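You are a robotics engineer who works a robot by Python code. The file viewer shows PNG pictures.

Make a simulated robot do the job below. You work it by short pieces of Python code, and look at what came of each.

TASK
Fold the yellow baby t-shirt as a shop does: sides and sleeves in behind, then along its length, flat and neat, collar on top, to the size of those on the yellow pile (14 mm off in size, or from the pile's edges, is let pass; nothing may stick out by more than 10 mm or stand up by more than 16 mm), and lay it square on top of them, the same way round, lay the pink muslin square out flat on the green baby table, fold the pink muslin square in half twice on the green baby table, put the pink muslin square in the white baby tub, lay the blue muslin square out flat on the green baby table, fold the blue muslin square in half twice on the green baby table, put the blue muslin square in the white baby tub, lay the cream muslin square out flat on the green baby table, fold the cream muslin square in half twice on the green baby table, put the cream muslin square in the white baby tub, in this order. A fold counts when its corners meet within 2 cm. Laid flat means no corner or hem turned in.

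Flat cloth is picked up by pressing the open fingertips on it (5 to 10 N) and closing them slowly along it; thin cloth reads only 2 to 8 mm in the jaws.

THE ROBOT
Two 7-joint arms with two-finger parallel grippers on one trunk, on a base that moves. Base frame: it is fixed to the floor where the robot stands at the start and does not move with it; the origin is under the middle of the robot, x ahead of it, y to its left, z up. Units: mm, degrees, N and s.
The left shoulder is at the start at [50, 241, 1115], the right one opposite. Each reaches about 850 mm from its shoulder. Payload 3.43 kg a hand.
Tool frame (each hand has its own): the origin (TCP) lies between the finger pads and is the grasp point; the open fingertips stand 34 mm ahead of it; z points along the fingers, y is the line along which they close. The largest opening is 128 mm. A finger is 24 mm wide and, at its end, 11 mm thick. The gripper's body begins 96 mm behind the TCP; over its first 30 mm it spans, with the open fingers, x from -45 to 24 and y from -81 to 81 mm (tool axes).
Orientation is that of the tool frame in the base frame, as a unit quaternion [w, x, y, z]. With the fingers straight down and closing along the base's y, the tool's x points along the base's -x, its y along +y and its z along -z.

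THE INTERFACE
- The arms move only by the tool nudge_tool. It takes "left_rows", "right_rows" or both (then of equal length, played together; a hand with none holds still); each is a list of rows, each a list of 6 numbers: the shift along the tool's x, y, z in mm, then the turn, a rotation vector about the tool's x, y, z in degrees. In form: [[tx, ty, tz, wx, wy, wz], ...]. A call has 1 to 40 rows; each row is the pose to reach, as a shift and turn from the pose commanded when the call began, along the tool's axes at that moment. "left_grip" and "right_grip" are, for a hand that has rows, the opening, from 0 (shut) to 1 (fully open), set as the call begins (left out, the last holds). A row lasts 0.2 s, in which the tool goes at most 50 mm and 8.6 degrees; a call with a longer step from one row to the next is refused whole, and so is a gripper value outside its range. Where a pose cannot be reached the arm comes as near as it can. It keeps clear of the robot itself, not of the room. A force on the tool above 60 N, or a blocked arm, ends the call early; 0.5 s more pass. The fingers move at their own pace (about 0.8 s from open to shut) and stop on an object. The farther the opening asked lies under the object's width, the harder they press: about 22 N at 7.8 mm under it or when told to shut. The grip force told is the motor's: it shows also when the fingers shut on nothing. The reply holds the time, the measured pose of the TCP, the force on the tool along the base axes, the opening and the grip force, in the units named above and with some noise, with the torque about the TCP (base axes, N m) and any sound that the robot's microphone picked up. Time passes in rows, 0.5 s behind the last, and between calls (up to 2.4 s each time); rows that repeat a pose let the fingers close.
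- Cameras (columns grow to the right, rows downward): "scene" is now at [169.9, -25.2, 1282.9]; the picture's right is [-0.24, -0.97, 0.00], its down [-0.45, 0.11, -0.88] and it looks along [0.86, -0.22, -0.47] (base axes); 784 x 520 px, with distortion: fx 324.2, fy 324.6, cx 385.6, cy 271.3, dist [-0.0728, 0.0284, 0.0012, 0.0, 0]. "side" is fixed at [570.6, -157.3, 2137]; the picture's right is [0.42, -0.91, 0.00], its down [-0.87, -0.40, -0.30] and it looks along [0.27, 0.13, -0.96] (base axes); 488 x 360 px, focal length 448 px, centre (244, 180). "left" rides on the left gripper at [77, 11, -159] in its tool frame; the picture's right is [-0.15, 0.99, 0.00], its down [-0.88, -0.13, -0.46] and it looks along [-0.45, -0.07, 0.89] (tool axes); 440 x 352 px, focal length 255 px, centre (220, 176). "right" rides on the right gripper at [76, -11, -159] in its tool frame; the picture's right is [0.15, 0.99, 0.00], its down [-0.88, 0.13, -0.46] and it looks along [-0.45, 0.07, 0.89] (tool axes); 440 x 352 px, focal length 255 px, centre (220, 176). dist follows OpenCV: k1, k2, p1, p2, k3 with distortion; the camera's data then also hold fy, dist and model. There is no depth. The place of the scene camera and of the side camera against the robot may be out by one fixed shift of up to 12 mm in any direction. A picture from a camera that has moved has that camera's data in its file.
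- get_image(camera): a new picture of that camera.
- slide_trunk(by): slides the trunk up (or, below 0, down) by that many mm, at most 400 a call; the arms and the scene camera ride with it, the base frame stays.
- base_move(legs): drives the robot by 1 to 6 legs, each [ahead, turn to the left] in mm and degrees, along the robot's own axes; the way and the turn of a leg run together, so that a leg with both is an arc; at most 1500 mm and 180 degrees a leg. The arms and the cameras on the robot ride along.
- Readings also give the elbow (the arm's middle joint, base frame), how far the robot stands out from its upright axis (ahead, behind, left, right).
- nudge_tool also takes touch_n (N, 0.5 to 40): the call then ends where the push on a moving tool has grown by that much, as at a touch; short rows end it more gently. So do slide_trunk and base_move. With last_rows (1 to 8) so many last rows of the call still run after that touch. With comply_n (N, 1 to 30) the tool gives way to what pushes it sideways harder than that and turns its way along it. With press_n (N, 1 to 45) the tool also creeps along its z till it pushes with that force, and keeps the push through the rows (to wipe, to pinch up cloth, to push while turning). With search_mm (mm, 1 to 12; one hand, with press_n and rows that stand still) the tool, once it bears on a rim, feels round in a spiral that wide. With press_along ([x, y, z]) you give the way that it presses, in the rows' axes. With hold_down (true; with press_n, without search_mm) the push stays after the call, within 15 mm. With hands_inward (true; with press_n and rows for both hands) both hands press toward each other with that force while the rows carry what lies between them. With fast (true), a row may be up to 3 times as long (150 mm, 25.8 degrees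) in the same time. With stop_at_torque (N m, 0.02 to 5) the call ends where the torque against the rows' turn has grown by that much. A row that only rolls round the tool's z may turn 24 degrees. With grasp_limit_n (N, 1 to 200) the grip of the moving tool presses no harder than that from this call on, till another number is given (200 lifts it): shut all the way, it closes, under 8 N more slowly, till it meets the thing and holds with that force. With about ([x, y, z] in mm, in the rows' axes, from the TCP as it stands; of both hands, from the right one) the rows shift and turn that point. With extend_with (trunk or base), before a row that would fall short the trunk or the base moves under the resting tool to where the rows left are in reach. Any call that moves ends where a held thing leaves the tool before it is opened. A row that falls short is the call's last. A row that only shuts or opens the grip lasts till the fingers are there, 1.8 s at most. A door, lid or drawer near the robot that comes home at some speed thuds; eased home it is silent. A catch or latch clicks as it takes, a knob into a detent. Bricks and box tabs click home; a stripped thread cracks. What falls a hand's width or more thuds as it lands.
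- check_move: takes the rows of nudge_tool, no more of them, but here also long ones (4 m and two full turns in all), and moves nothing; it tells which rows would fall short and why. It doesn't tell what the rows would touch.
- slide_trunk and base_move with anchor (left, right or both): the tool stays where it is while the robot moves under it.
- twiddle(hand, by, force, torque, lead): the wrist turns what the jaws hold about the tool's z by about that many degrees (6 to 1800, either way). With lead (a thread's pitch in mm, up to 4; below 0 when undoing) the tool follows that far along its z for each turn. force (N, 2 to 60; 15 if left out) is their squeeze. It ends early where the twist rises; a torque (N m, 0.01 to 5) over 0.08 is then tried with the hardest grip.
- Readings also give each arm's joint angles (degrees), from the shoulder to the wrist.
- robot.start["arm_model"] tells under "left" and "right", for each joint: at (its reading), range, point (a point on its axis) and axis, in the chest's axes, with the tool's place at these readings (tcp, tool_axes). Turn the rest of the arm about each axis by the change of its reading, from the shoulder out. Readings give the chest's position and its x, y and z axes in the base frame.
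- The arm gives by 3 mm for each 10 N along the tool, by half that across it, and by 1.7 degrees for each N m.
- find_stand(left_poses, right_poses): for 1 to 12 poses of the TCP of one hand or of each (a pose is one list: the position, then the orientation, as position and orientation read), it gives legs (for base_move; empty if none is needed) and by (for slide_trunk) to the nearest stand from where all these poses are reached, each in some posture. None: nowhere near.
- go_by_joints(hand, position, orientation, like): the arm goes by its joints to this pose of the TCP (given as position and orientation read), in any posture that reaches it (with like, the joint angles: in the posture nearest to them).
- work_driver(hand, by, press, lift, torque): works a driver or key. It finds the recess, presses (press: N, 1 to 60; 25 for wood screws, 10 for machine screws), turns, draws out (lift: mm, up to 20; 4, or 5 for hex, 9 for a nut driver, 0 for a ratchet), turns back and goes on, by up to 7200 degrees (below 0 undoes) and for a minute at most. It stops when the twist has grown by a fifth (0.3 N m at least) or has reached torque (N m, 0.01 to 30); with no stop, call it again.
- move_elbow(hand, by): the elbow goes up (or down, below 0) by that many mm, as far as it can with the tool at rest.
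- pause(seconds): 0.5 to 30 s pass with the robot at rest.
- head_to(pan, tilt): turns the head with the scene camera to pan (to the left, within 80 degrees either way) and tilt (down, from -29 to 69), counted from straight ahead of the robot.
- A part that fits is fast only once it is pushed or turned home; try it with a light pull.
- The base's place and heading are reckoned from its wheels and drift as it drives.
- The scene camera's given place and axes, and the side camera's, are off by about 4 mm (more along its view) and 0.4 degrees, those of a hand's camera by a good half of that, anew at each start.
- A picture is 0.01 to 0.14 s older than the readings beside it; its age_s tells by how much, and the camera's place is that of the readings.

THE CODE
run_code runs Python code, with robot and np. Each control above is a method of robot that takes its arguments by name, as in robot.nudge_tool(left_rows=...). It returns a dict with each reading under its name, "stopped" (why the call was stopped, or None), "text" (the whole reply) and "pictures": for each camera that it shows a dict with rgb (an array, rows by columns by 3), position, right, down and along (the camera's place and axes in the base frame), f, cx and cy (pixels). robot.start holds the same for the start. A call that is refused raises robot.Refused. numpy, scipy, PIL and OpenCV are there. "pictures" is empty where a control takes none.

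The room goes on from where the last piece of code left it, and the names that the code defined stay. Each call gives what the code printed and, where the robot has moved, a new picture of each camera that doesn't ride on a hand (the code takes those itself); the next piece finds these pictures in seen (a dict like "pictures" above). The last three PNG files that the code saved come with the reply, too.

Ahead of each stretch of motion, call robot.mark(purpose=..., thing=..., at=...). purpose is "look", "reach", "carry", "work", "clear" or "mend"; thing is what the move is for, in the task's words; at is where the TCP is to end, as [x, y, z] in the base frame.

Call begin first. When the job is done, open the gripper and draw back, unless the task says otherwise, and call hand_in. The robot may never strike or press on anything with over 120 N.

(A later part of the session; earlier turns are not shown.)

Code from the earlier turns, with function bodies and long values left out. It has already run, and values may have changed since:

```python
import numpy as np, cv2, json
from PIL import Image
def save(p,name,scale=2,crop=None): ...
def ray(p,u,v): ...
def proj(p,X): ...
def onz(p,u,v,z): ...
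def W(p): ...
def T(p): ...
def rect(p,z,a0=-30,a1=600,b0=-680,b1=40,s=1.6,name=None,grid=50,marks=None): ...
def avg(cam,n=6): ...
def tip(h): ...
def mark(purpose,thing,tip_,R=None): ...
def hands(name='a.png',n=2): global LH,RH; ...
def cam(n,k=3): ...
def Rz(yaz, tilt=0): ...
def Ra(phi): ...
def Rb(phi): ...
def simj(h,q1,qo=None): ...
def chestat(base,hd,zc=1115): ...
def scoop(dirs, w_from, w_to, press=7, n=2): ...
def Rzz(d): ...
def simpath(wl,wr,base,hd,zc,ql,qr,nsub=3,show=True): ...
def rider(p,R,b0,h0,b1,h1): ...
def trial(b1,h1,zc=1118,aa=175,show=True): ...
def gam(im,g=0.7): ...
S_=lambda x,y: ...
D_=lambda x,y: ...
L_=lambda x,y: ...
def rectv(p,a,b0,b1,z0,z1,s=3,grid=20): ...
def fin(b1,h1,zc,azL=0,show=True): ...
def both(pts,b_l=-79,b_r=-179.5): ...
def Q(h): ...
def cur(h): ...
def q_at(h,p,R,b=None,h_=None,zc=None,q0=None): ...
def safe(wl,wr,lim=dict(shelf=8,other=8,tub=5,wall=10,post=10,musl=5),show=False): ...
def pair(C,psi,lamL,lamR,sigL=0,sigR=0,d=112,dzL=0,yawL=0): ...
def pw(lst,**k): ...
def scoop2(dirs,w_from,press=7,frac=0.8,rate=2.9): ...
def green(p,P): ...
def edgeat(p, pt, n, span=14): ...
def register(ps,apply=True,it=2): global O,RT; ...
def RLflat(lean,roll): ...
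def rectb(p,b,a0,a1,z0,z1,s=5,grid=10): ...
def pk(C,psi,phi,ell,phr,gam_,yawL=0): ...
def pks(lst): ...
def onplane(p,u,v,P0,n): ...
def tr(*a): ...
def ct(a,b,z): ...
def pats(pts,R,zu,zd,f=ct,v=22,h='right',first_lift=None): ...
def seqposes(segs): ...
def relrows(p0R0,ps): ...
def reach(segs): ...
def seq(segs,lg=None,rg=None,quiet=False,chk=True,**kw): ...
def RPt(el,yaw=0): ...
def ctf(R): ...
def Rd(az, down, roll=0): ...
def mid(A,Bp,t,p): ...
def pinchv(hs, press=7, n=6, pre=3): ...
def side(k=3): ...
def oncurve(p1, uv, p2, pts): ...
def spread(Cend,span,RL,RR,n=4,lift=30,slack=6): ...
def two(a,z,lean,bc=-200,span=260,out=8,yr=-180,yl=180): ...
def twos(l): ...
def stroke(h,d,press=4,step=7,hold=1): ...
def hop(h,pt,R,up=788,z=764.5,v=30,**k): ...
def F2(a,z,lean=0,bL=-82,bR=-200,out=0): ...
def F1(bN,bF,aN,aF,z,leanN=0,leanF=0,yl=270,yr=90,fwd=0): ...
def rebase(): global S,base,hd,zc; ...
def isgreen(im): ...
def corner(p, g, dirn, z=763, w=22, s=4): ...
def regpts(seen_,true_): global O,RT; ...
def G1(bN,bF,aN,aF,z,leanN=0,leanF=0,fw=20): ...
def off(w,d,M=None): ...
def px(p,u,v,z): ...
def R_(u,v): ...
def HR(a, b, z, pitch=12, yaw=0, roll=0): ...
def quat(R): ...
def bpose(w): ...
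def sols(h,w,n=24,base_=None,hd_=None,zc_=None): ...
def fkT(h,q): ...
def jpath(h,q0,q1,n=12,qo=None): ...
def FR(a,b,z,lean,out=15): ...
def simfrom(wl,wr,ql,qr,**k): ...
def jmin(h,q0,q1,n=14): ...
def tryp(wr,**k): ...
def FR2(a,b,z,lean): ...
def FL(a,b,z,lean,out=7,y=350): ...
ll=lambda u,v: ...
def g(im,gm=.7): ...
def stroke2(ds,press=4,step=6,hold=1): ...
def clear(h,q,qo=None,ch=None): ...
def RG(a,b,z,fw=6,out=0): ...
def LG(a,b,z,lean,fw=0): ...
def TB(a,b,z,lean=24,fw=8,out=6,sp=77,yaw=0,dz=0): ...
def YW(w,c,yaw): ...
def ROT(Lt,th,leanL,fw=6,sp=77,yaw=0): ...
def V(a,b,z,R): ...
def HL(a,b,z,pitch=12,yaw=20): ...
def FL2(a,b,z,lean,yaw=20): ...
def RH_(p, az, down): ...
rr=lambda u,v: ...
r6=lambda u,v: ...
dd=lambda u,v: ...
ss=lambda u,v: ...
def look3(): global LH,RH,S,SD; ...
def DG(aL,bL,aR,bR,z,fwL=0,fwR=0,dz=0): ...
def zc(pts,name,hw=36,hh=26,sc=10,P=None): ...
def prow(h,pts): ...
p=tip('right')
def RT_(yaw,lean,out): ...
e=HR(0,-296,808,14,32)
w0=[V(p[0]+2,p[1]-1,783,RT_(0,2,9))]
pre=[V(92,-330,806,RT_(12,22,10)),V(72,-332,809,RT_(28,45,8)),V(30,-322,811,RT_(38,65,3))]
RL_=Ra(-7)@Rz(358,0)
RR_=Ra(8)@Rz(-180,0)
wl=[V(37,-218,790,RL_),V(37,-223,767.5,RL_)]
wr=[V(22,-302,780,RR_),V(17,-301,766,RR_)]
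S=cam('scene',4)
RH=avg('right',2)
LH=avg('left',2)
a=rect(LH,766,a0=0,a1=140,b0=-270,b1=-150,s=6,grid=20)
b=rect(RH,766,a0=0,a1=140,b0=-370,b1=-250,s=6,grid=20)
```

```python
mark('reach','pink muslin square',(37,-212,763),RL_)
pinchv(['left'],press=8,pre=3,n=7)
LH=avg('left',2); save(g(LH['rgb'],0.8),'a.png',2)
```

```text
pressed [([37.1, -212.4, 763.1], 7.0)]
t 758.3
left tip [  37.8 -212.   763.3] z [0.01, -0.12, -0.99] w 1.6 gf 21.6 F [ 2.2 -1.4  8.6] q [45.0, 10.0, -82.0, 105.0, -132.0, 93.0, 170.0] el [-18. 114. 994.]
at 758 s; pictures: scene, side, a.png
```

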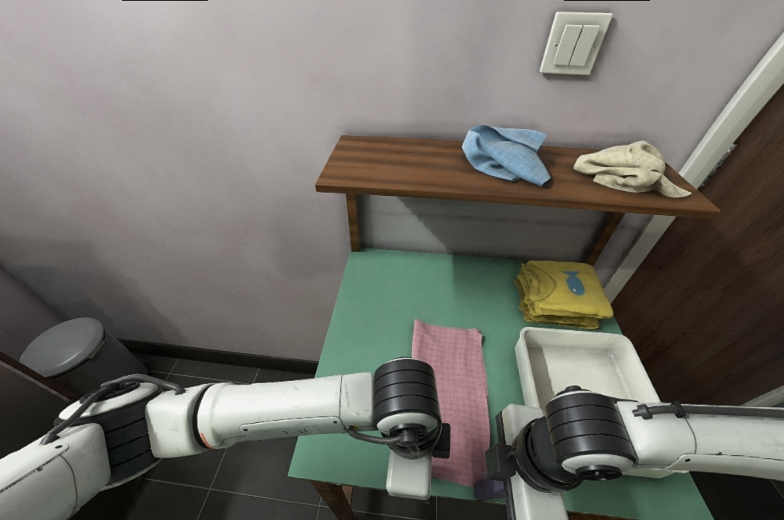

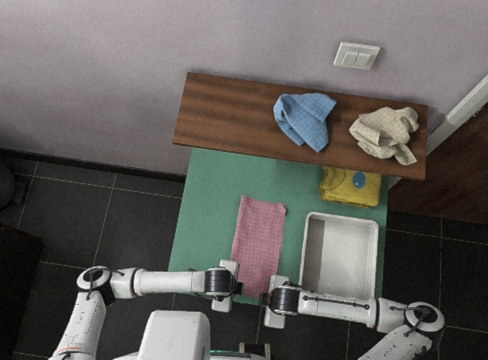

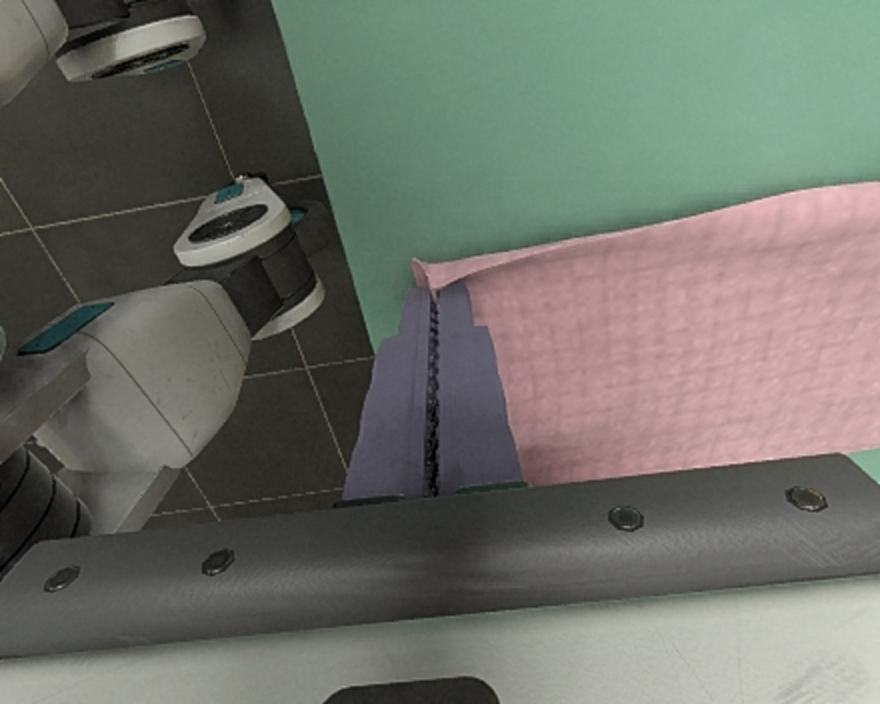

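```python
p=tip('right'); Lc=cur('left')
e=HR(2,-304,808,14,42)
mark('reach','pink muslin square',e[0],e[1])
w0=[V(p[0]+6,p[1]-2,786,RT_(0,1,8))]
wr=[V(92,-338,808,RT_(12,22,10)),V(72,-340,810,RT_(28,45,8)),V(30,-328,811,RT_(38,65,3)),e]
wl=[V(38,-212,766,Lc[1]),V(39,-213,776,Ra(-7)@Rz(355,0)),V(44,-218,803,Ra(-7)@Rz(350,0)),V(51,-225,828,Ra(-7)@Rz(346,0))]
safe([Lc]+wl,w0+wr)
print(reach([dict(right=w0,v=14,ease=False),dict(left=wl,right=wr,v=30,w=8)]))
seq([dict(right=w0,v=14,ease=False)],quiet=True)
seq([dict(left=wl,right=wr,v=30,w=8)],rg=42)
S=cam('scene',4); hands('b.png',2)
rect(S,766,a0=0,a1=350,b0=-370,b1=-160,s=3,grid=20,name='a.png')
```

```text
{'shelf': 231.0, 'musl': 276.0, 'tub': 35.0, 'table': 0.0, 'wall': 433.0, 'post': 431.0, 'pile': 239.0, 'other': 41.0}
(15, 'every row is in reach')
t 762.3 rows 13
left tip [  50.7 -224.6  828. ] z [-0.0, -0.12, -0.99] w 1.6 gf 22.1 F [ 1.1 -0.3  0.1] q [53.0, 6.0, -78.0, 106.0, -124.0, 99.0, 162.0] el [  13.   97. 1025.]
right tip [   1.9 -303.8  808.4] z [0.72, 0.65, -0.24] w 41.8 gf 0.0 F [-0.1 -2.3 -0.3] q [14.0, 67.0, -109.0, 120.0, -99.0, -61.0, 36.0] el [-127. -695. 1073.]
at 762 s; pictures: scene, side, b.png, a.png
```

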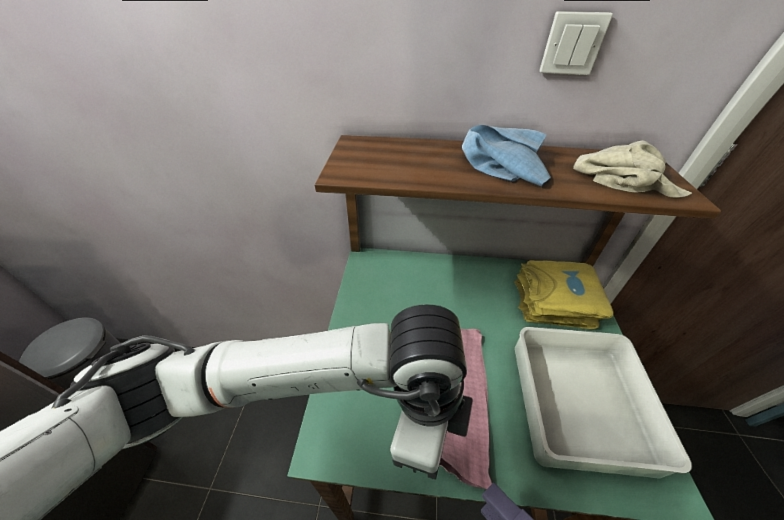

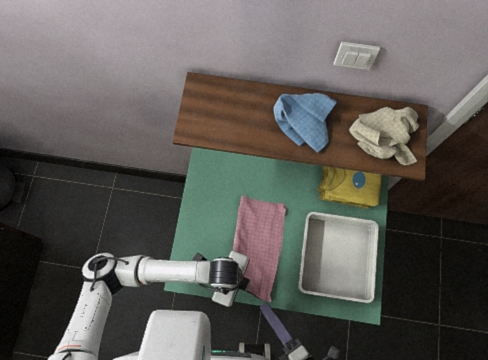

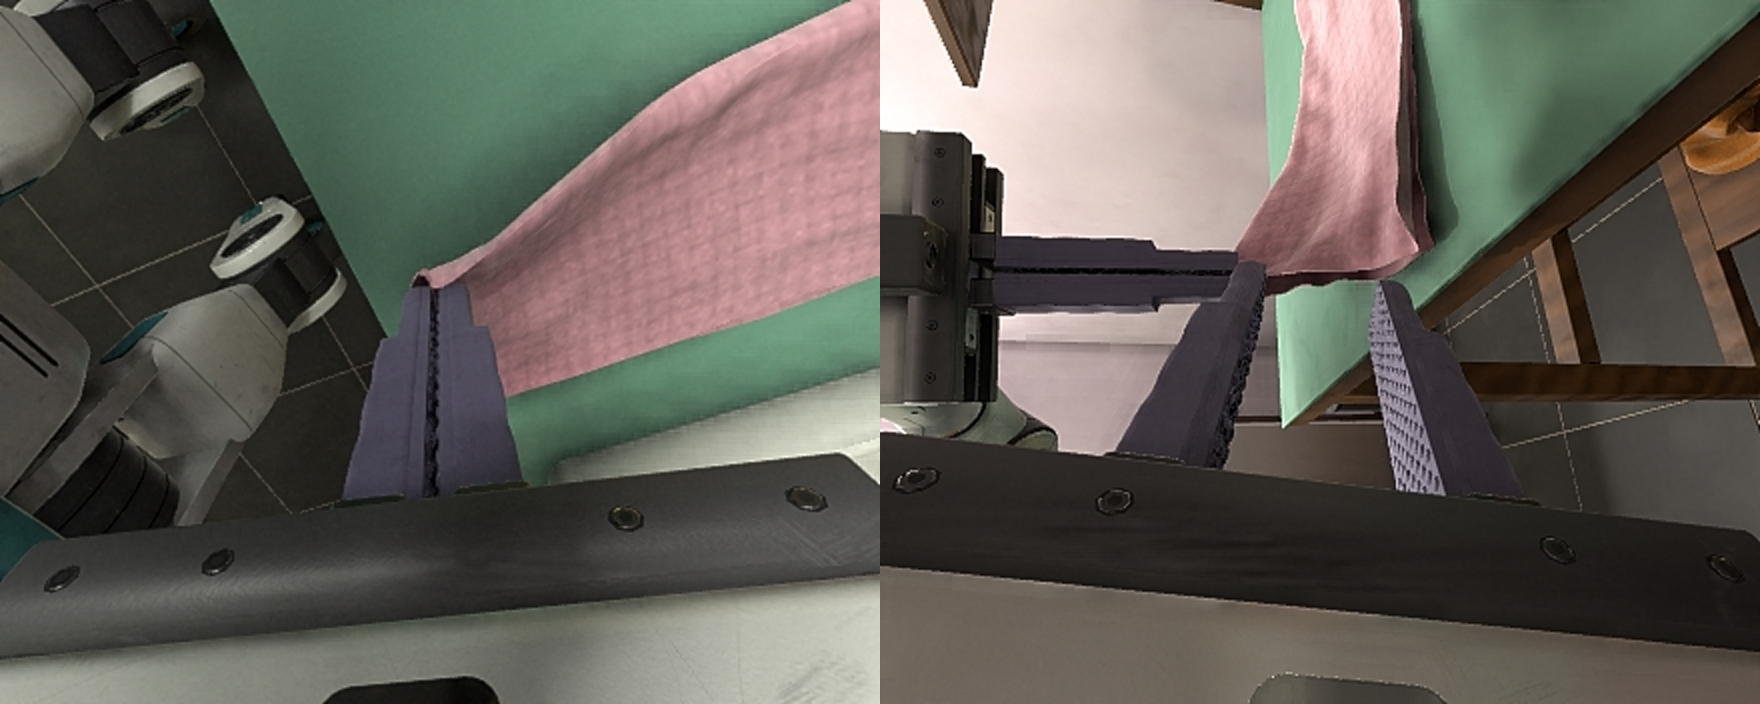

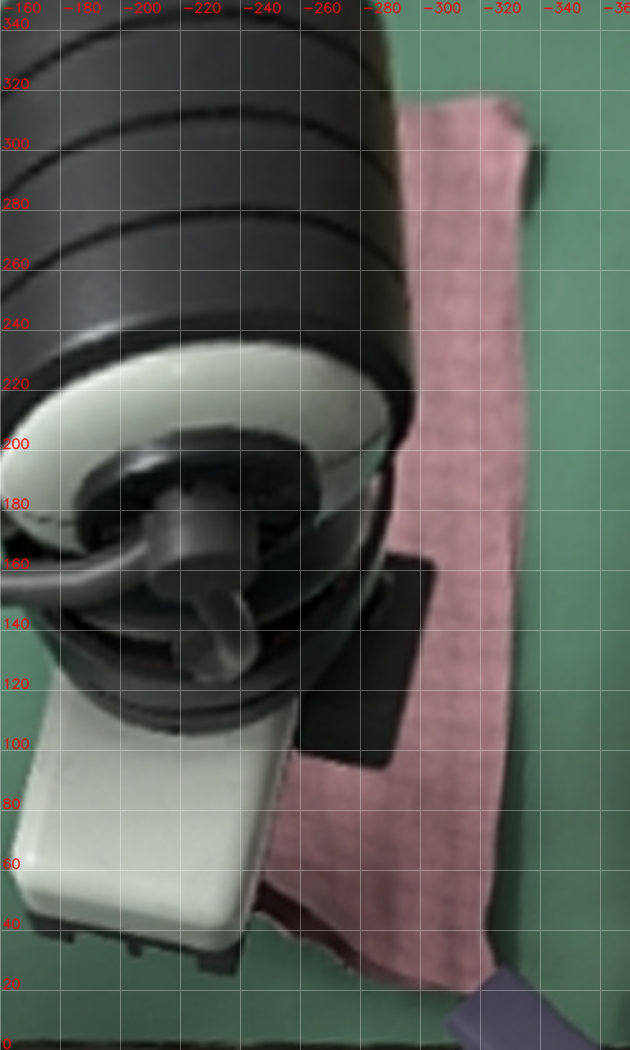

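```python
def xcurve(P,uvs,Q_,ab,z=766):
    # 3D points where rays of P meet the sheet of rays of Q_ through a polyline given on plane z (table frame)
    ab=np.array(ab,float); t=np.linspace(0,len(ab)-1,200); pts=np.c_[np.interp(t,range(len(ab)),ab[:,0]),np.interp(t,range(len(ab)),ab[:,1]),np.full(200,z)]
    o2=T(np.array(Q_['position'])); D=pts-o2; D/=np.linalg.norm(D,axis=1)[:,None]
    for u,v in uvs:
        o,d=ray(P,u,v); o1=T(o); d1=T(o+d)-o1; d1/=np.linalg.norm(d1)
        n=np.cross(d1,D); n/=np.linalg.norm(n,axis=1)[:,None]; e=(o2-o1)@n.T; i=np.argmin(abs(e))
        s=np.linalg.lstsq(np.c_[d1,-D[i]],o2-o1,rcond=None)[0]; print((u,v),(o1+d1*s[0]).round(1),round(abs(e[i]),1))
xcurve(RH,[(195,146.5),(210,144),(225,142.5),(240,141),(252.5,139.5),(267.5,131),(276.5,122.5)],S,[(52,-240),(49,-246),(40,-260),(28,-277),(22,-300),(19,-318),(19,-326)])
save(g(RH['rgb'],0.8),'a.png',7,(160,60,320,180))
```

```text
(195, 146.5) [   5.4 -305.9  831. ] 0.0
(210, 144) [   7.9 -306.7  818.9] 0.0
(225, 142.5) [  11.5 -304.   805.2] 0.0
(240, 141) [  16.1 -299.5  789.9] 0.0
(252.5, 139.5) [  20.3 -295.9  776.1] 0.0
(267.5, 131) [  58.8 -248.3  732.4] 0.0
(276.5, 122.5) [  20.4 -326.4  768. ] 1.9
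at 762 s; pictures: a.png
```

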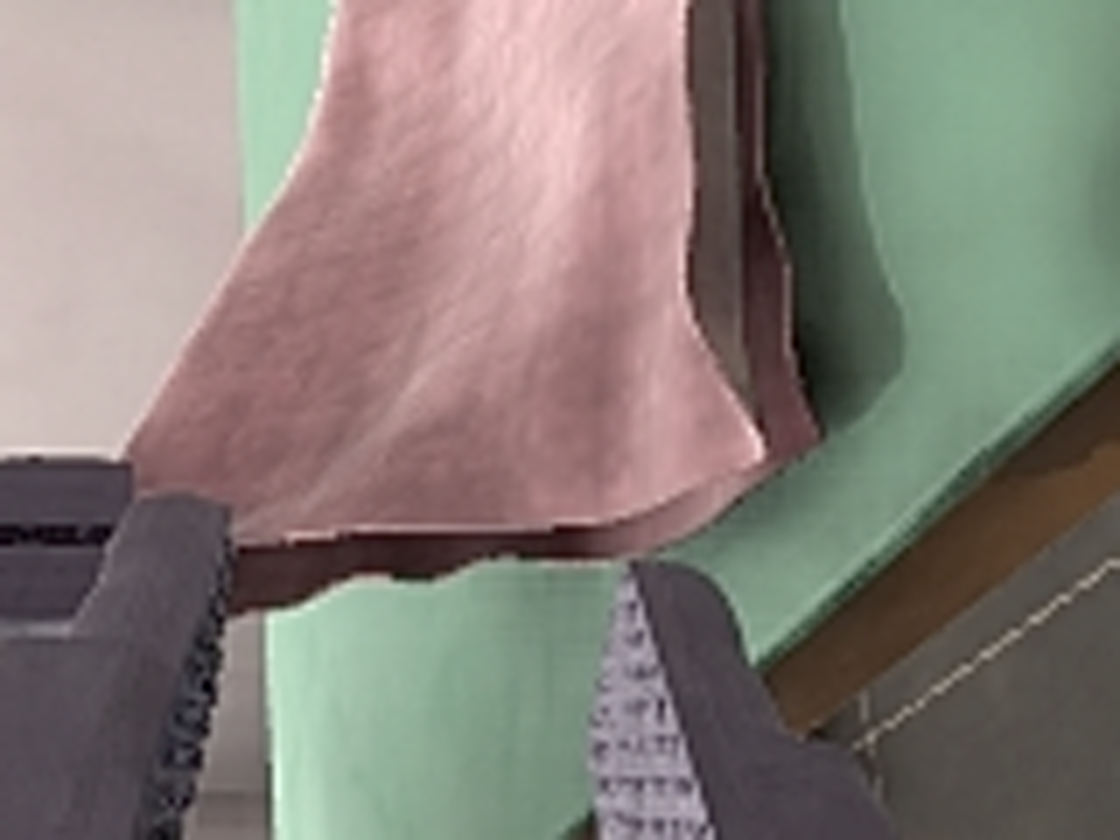

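```python
SD=side(6)
rect(SD,785,a0=-20,a1=120,b0=-350,b1=-190,s=6,grid=20,name='a.png')
def vplane(P,uvs,A,Bq):
    A=np.array(A,float);Bq=np.array(Bq,float); n=np.array([Bq[1]-A[1],A[0]-Bq[0],0.])
    for u,v in uvs:
        o,d=ray(P,u,v); o1=T(o); d1=T(o+d)-o1; s=((np.r_[A,0]-o1)@n)/(d1@n); print((u,v),(o1+d1*s).round(1))
vplane(RH,[(195,146.5),(210,143),(225,141.5),(240,139.5),(252.5,139.5),(267.5,131),(276.5,122.5)],(40,-225),(21,-300))
vplane(S,[tuple(proj(S,W(np.array([a,b,766.])))[0].round(1)) for a,b in [(49,-246),(40,-260),(28,-277),(22,-300),(19,-318)]],(40,-225),(21,-300))
print(T(onz(RH,276.5,122.5,763)))
```

```text
(195, 146.5) [  34.3 -247.6  819. ]
(210, 143) [  29.4 -266.8  807.9]
(225, 141.5) [  27.  -276.4  795.6]
(240, 139.5) [  24.2 -287.3  784.6]
(252.5, 139.5) [  23.5 -290.1  773.3]
(267.5, 131) [  16.  -319.6  773.3]
(276.5, 122.5) [  10.5 -341.5  777.5]
(np.float64(440.6), np.float64(463.0)) [  36.3 -239.7  814.3]
(np.float64(449.5), np.float64(470.0)) [  32.4 -255.2  797.1]
(np.float64(460.7), np.float64(479.6)) [  27.  -276.3  770.4]
(np.float64(475.8), np.float64(485.5)) [  21.2 -299.2  769.5]
(np.float64(487.7), np.float64(488.9)) [  17.  -315.6  775.1]
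[  25.5 -318.5  763. ]
at 762 s; pictures: a.png
```

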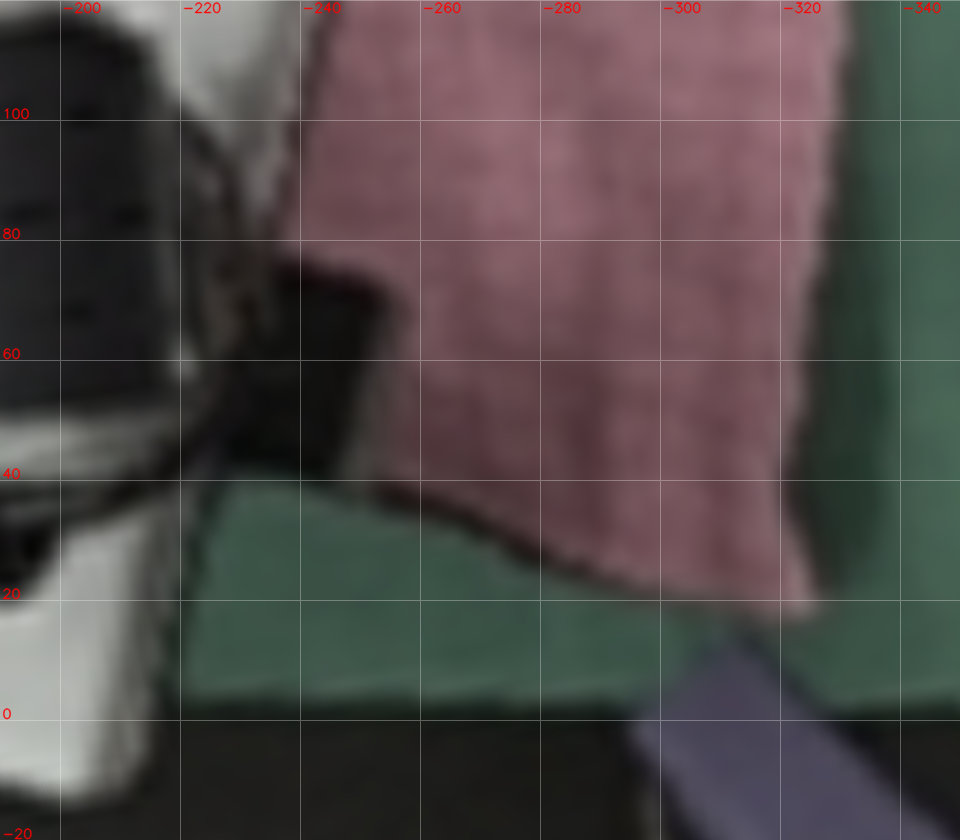

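```python
path=[HR(8,-274,799,12,46),HR(32,-260,796.5,12,45),HR(52,-262,796.5,12,41),HR(60,-278,796.5,12,33),HR(58,-292,796.5,12,26)]
mark('reach','pink muslin square',path[-1][0],path[-1][1])
safe(None,path,lim=dict(shelf=8,other=0,tub=5,wall=10,post=10,musl=5)); seq([dict(right=path,v=12)])
S=cam('scene',3); SD=side(3); RH=avg('right',2)
save(g(RH['rgb'],0.8),'a.png',5,(130,30,350,210))
rect(SD,785,a0=-20,a1=160,b0=-360,b1=-190,s=5,grid=20,name='b.png')
zc([(40,-290,790)],'c.png',hw=50,hh=36,sc=10)
```

```text
{'shelf': 231.0, 'musl': 276.0, 'tub': 73.0, 'table': 15.0, 'wall': 433.0, 'post': 432.0, 'pile': 299.0, 'other': 21.0}
t 764.9 rows 11
right tip [  58.1 -291.2  796.5] z [0.88, 0.44, -0.21] w 41.8 gf 0.0 F [ 1.2 -1.3 -2.6] q [11.0, 54.0, -101.0, 116.0, -85.0, -72.0, 27.0] el [-126. -657. 1015.]
at 765 s; pictures: scene, side, a.png, b.png, c.png
```

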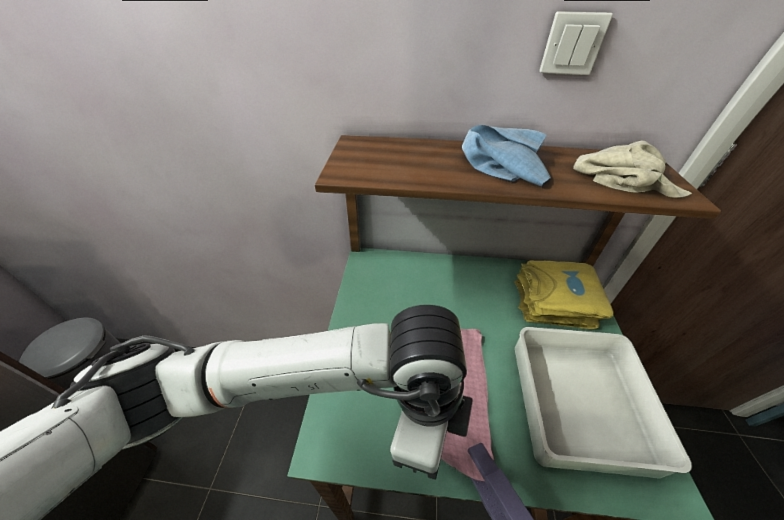

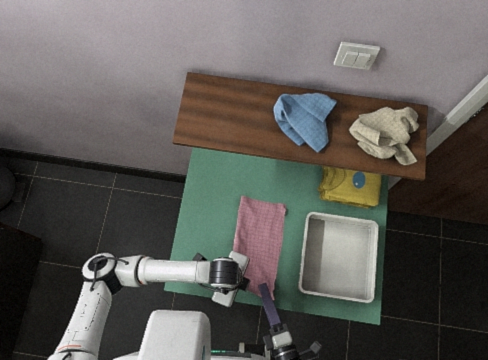

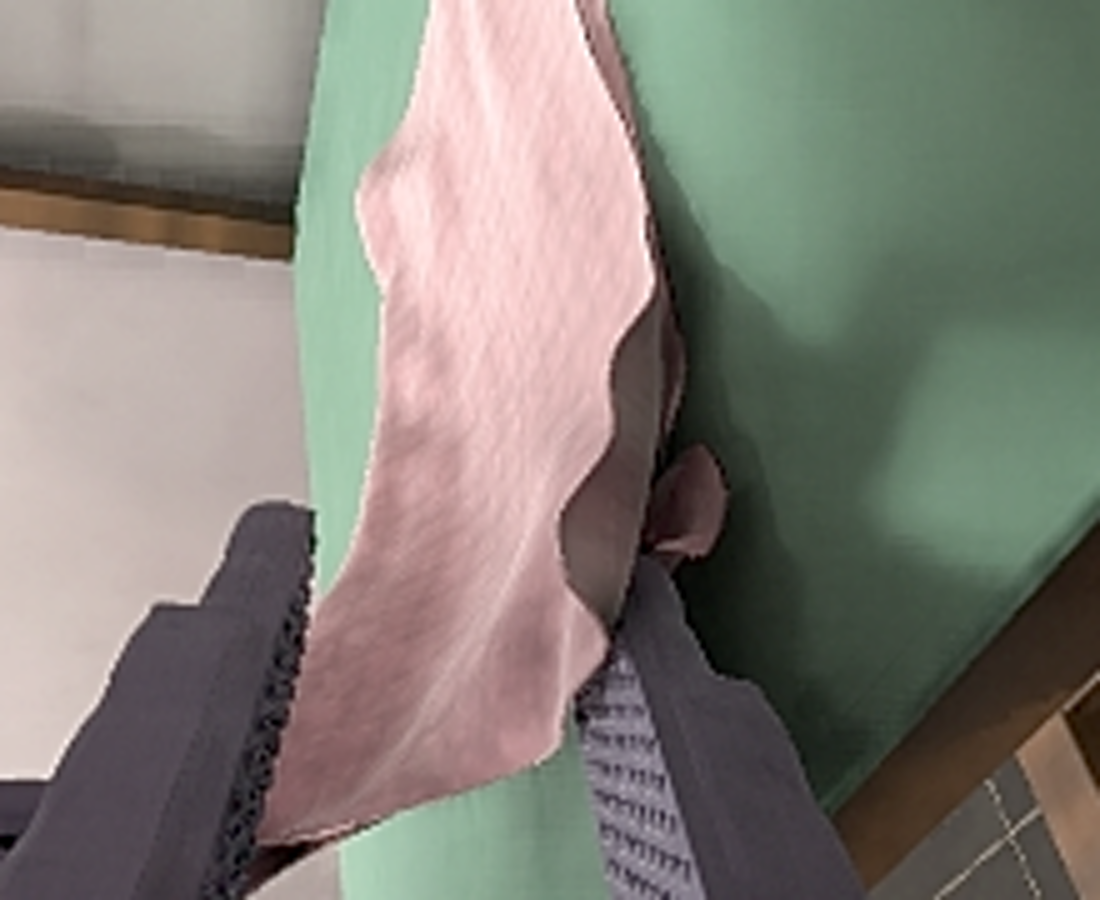

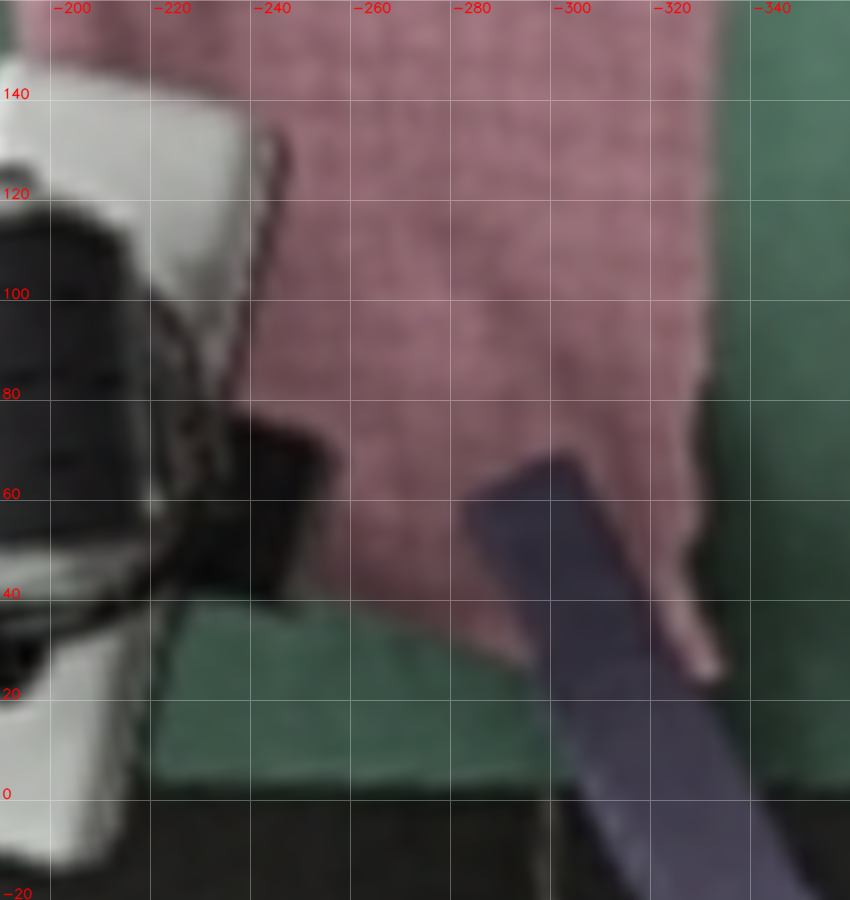

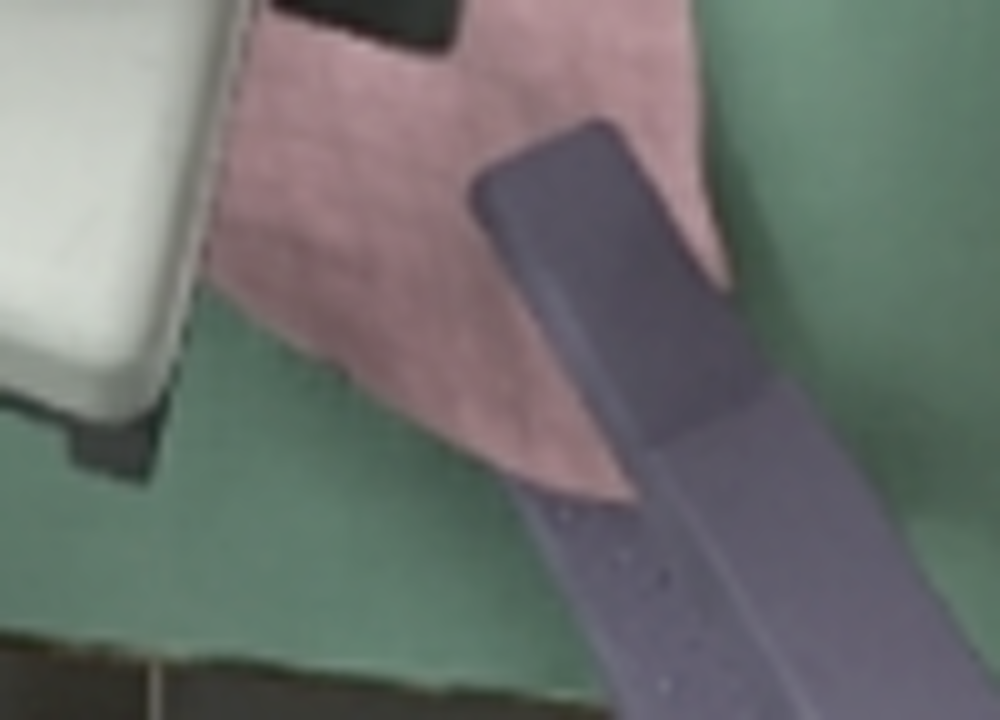

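```python
path=[HR(34,-292,797.5,12,34),HR(2,-292,798,12,44)]
wl=[V(49,-226,838,Ra(-7)@Rz(346,0)),V(46,-230,850,Ra(-7)@Rz(346,0))]
mark('mend','pink muslin square',path[-1][0],path[-1][1])
safe(wl,path,lim=dict(shelf=8,other=0,tub=5,wall=10,post=10,musl=5)); seq([dict(left=wl,right=path,v=14)])
S=cam('scene',3); SD=side(3); RH=avg('right',2)
save(g(RH['rgb'],0.7),'a.png',5,(110,30,330,210))
rect(SD,785,a0=-20,a1=350,b0=-360,b1=-160,s=3,grid=20,name='b.png')
zc([(40,-280,790)],'c.png',hw=50,hh=36,sc=10)
```

```text
{'shelf': 231.0, 'musl': 276.0, 'tub': 88.0, 'table': 15.0, 'wall': 433.0, 'post': 431.0, 'pile': 299.0, 'other': 42.0}
t 766.5 rows 6
left tip [  45.7 -229.5  850. ] z [-0.01, -0.12, -0.99] w 1.6 gf 22.2 F [ 0.3 -0.2  1.5] q [54.0, 4.0, -76.0, 108.0, -122.0, 102.0, 164.0] el [  18.   89. 1031.]
right tip [   1.7 -291.7  797.4] z [0.7, 0.68, -0.21] w 41.8 gf 0.1 F [ 1.2 -2.9 -1.2] q [14.0, 64.0, -108.0, 115.0, -102.0, -61.0, 38.0] el [-125. -686. 1058.]
at 766 s; pictures: scene, side, a.png, b.png, c.png
```

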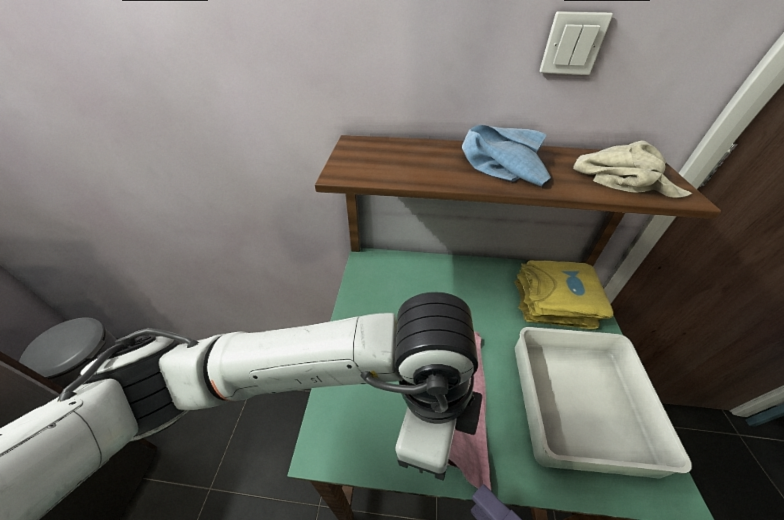

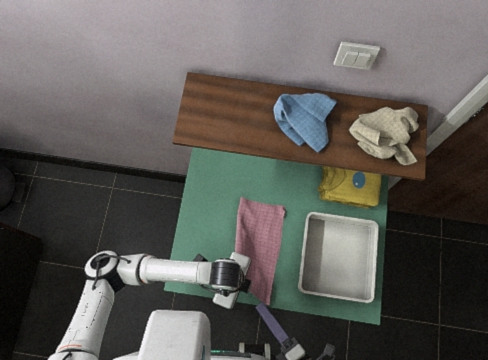

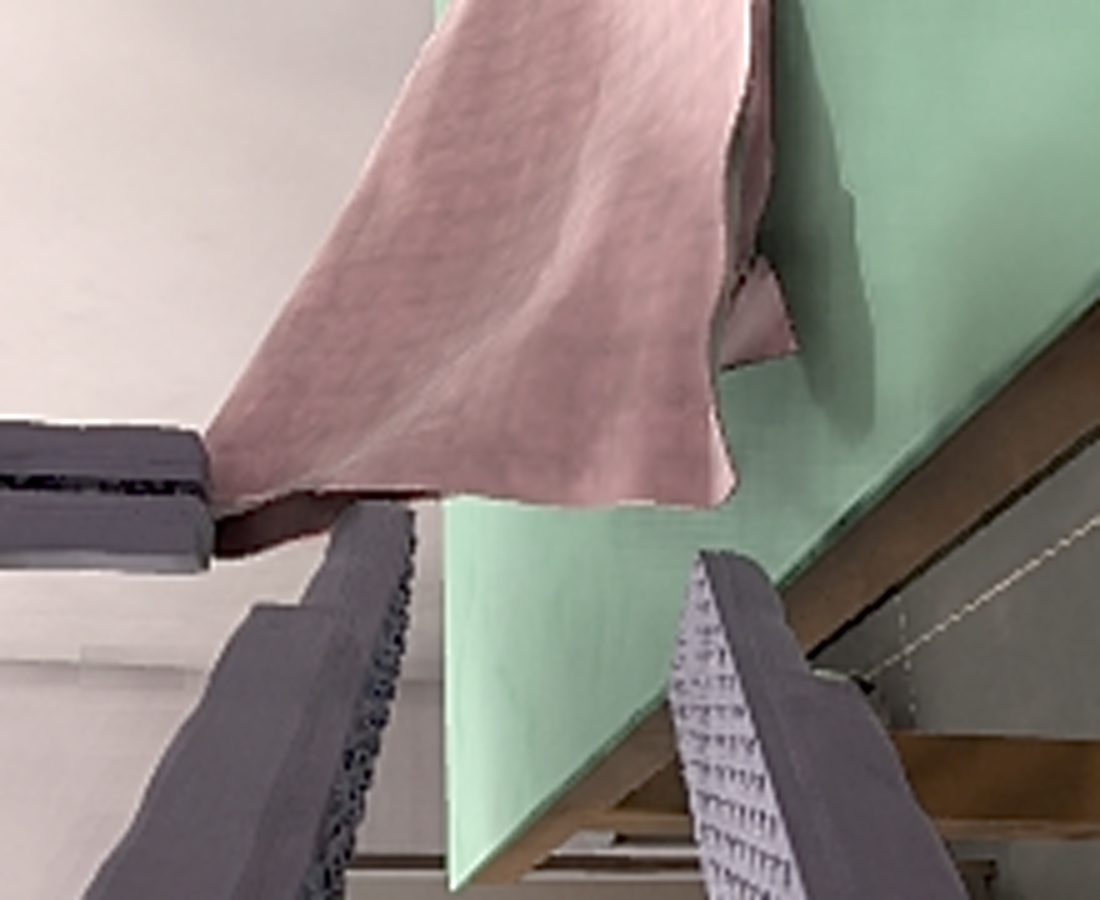

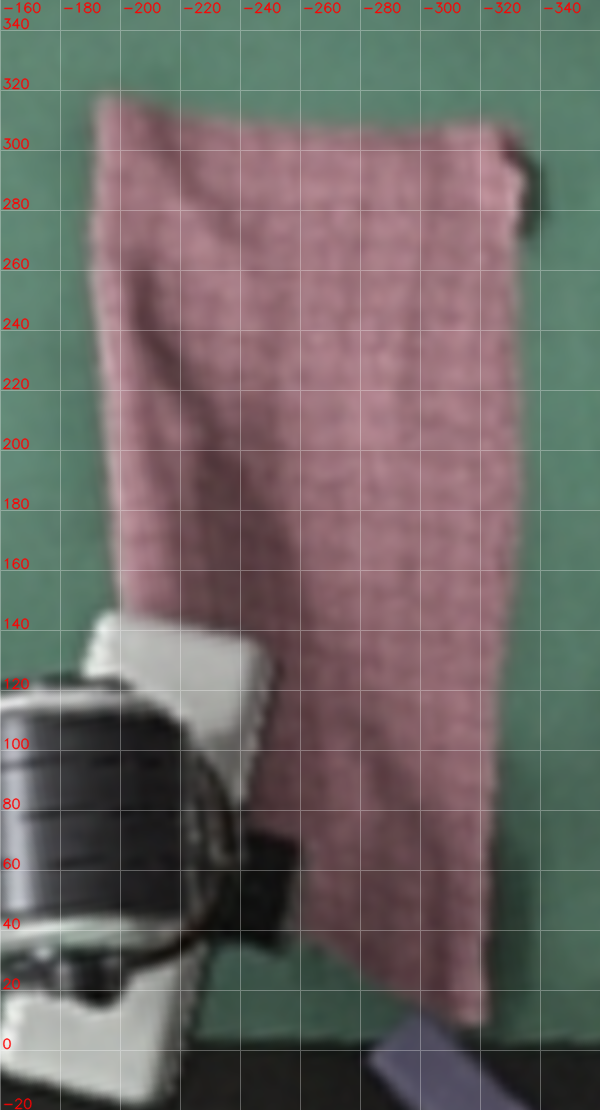

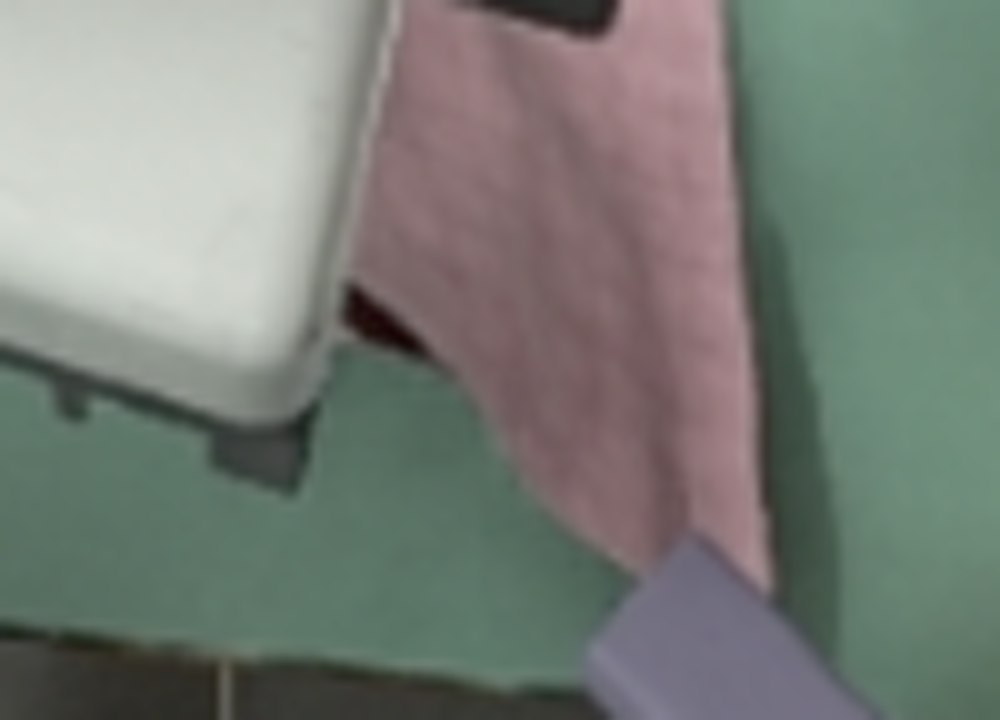

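```python
def px5(x,y,c=(110,30),s=5): return (c[0]+x/s,c[1]+y/s)
for xy in [(797,350),(765,260),(722,368),(772,180),(775,50)]:
    print(xy,T(onz(RH,*px5(*xy),763)).round(1))
# top corner from right + side cameras
uv=proj(SD,W(np.array([8,-321,785.])))[0]
print(tr(ray(RH,*px5(733,497)),ray(SD,*uv)))
LH=avg('left',3); save(g(LH['rgb'],0.7),'a.png',3)
print(T(RH['position']))
for pit in (18,22):
  for yaw in (35,42):
    print(pit,yaw,reach([dict(right=[HR(30,-300,797,pit,yaw),HR(66,-296,793,pit,yaw),HR(30,-312,792,pit,yaw)],v=12)]))
```

```text
(797, 350) [  39.3 -316.8  763. ]
(765, 260) [  62.1 -309.4  763. ]
(722, 368) [  54.6 -288.1  763. ]
(772, 180) [  73.9 -315.   763. ]
(775, 50) [  95.5 -321.3  763. ]
(array([   8.6, -321.5,  778.8]), array([0.5, 0.5]))
[ -78.4 -476.4  850.4]
18 35 (11, 'every row is in reach')
18 42 (11, 'every row is in reach')
22 35 (11, 'every row is in reach')
22 42 (11, 'every row is in reach')
at 766 s; pictures: scene, side, a.png
```

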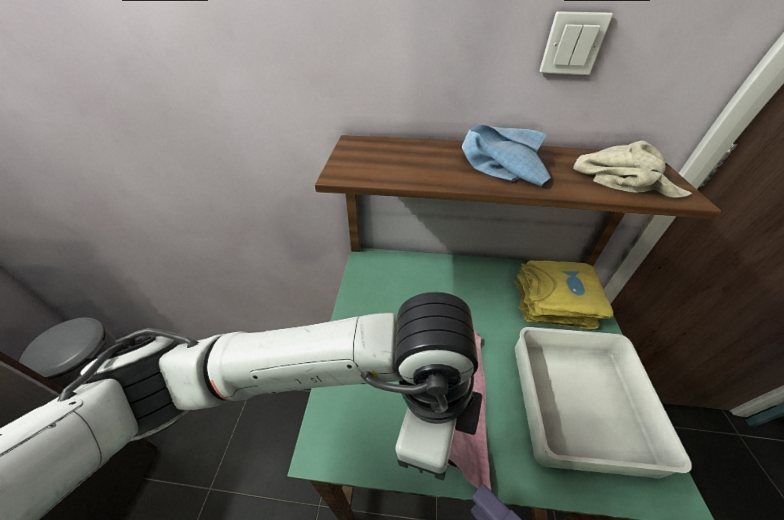

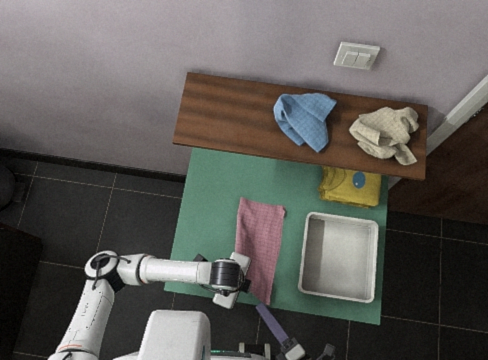

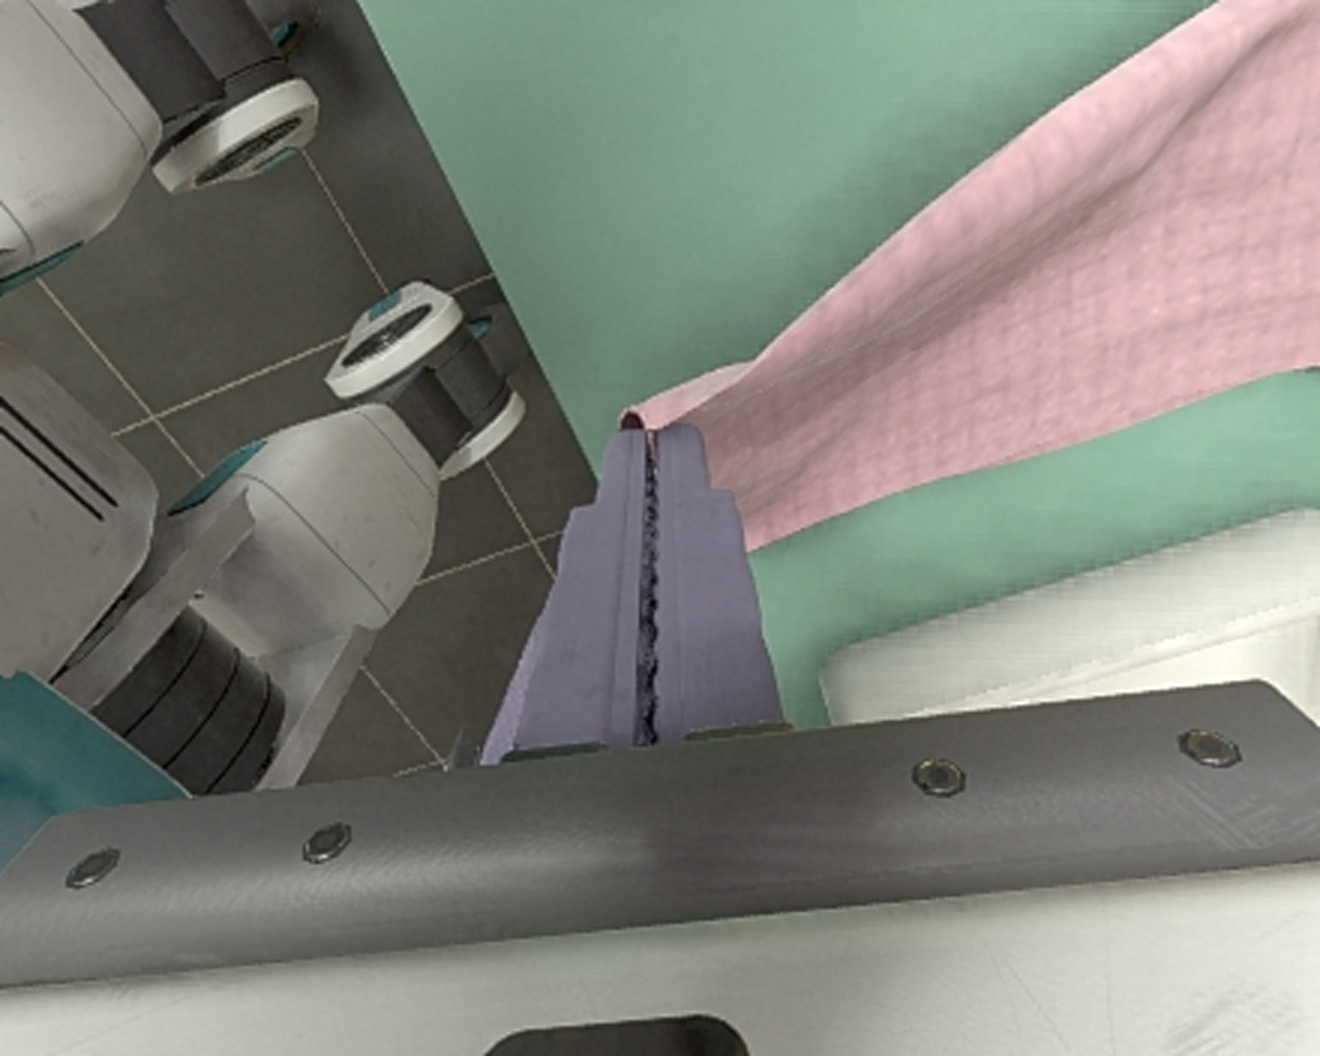

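```python
path=[HR(26,-291,799,16,40),HR(56,-300,798.5,18,35),HR(57,-300,794,18,35)]
wl=[V(47,-229,847,Ra(-7)@Rz(346,0)),V(47,-228,840,Ra(-7)@Rz(346,0)),V(47,-228,838,Ra(-7)@Rz(346,0))]
mark('mend','pink muslin square',(33,-304,793),path[-1][1])
safe(wl,path,lim=dict(shelf=8,other=0,tub=5,wall=10,post=10,musl=5)); seq([dict(left=wl,right=path,v=14)],quiet=True)
RH0=avg('right',1)
stroke('right',(-24,-4),press=4,step=5,hold=2)
S=cam('scene',3); SD=side(3); RH=avg('right',2)
save(np.hstack([g(RH0['rgb'][30:210,150:330],0.7),g(RH['rgb'][30:210,150:330],0.7)]),'a.png',4.5)
rect(SD,770,a0=-20,a1=350,b0=-360,b1=-160,s=3,grid=20,name='b.png')
zc([(40,-280,790)],'c.png',hw=50,hh=36,sc=10)
```

```text
{'shelf': 233.0, 'musl': 276.0, 'tub': 73.0, 'table': 13.0, 'wall': 437.0, 'post': 431.0, 'pile': 295.0, 'other': 50.0}
t 770.2
right tip [  37.7 -302.9  790.6] z [0.78, 0.55, -0.3] w 40.4 gf 0.1 F [ 6.1 -1.8  4.7] q [12.0, 63.0, -103.0, 120.0, -87.0, -61.0, 29.0] el [-127. -684. 1054.]
at 770 s; pictures: scene, side, a.png, b.png, c.png
```

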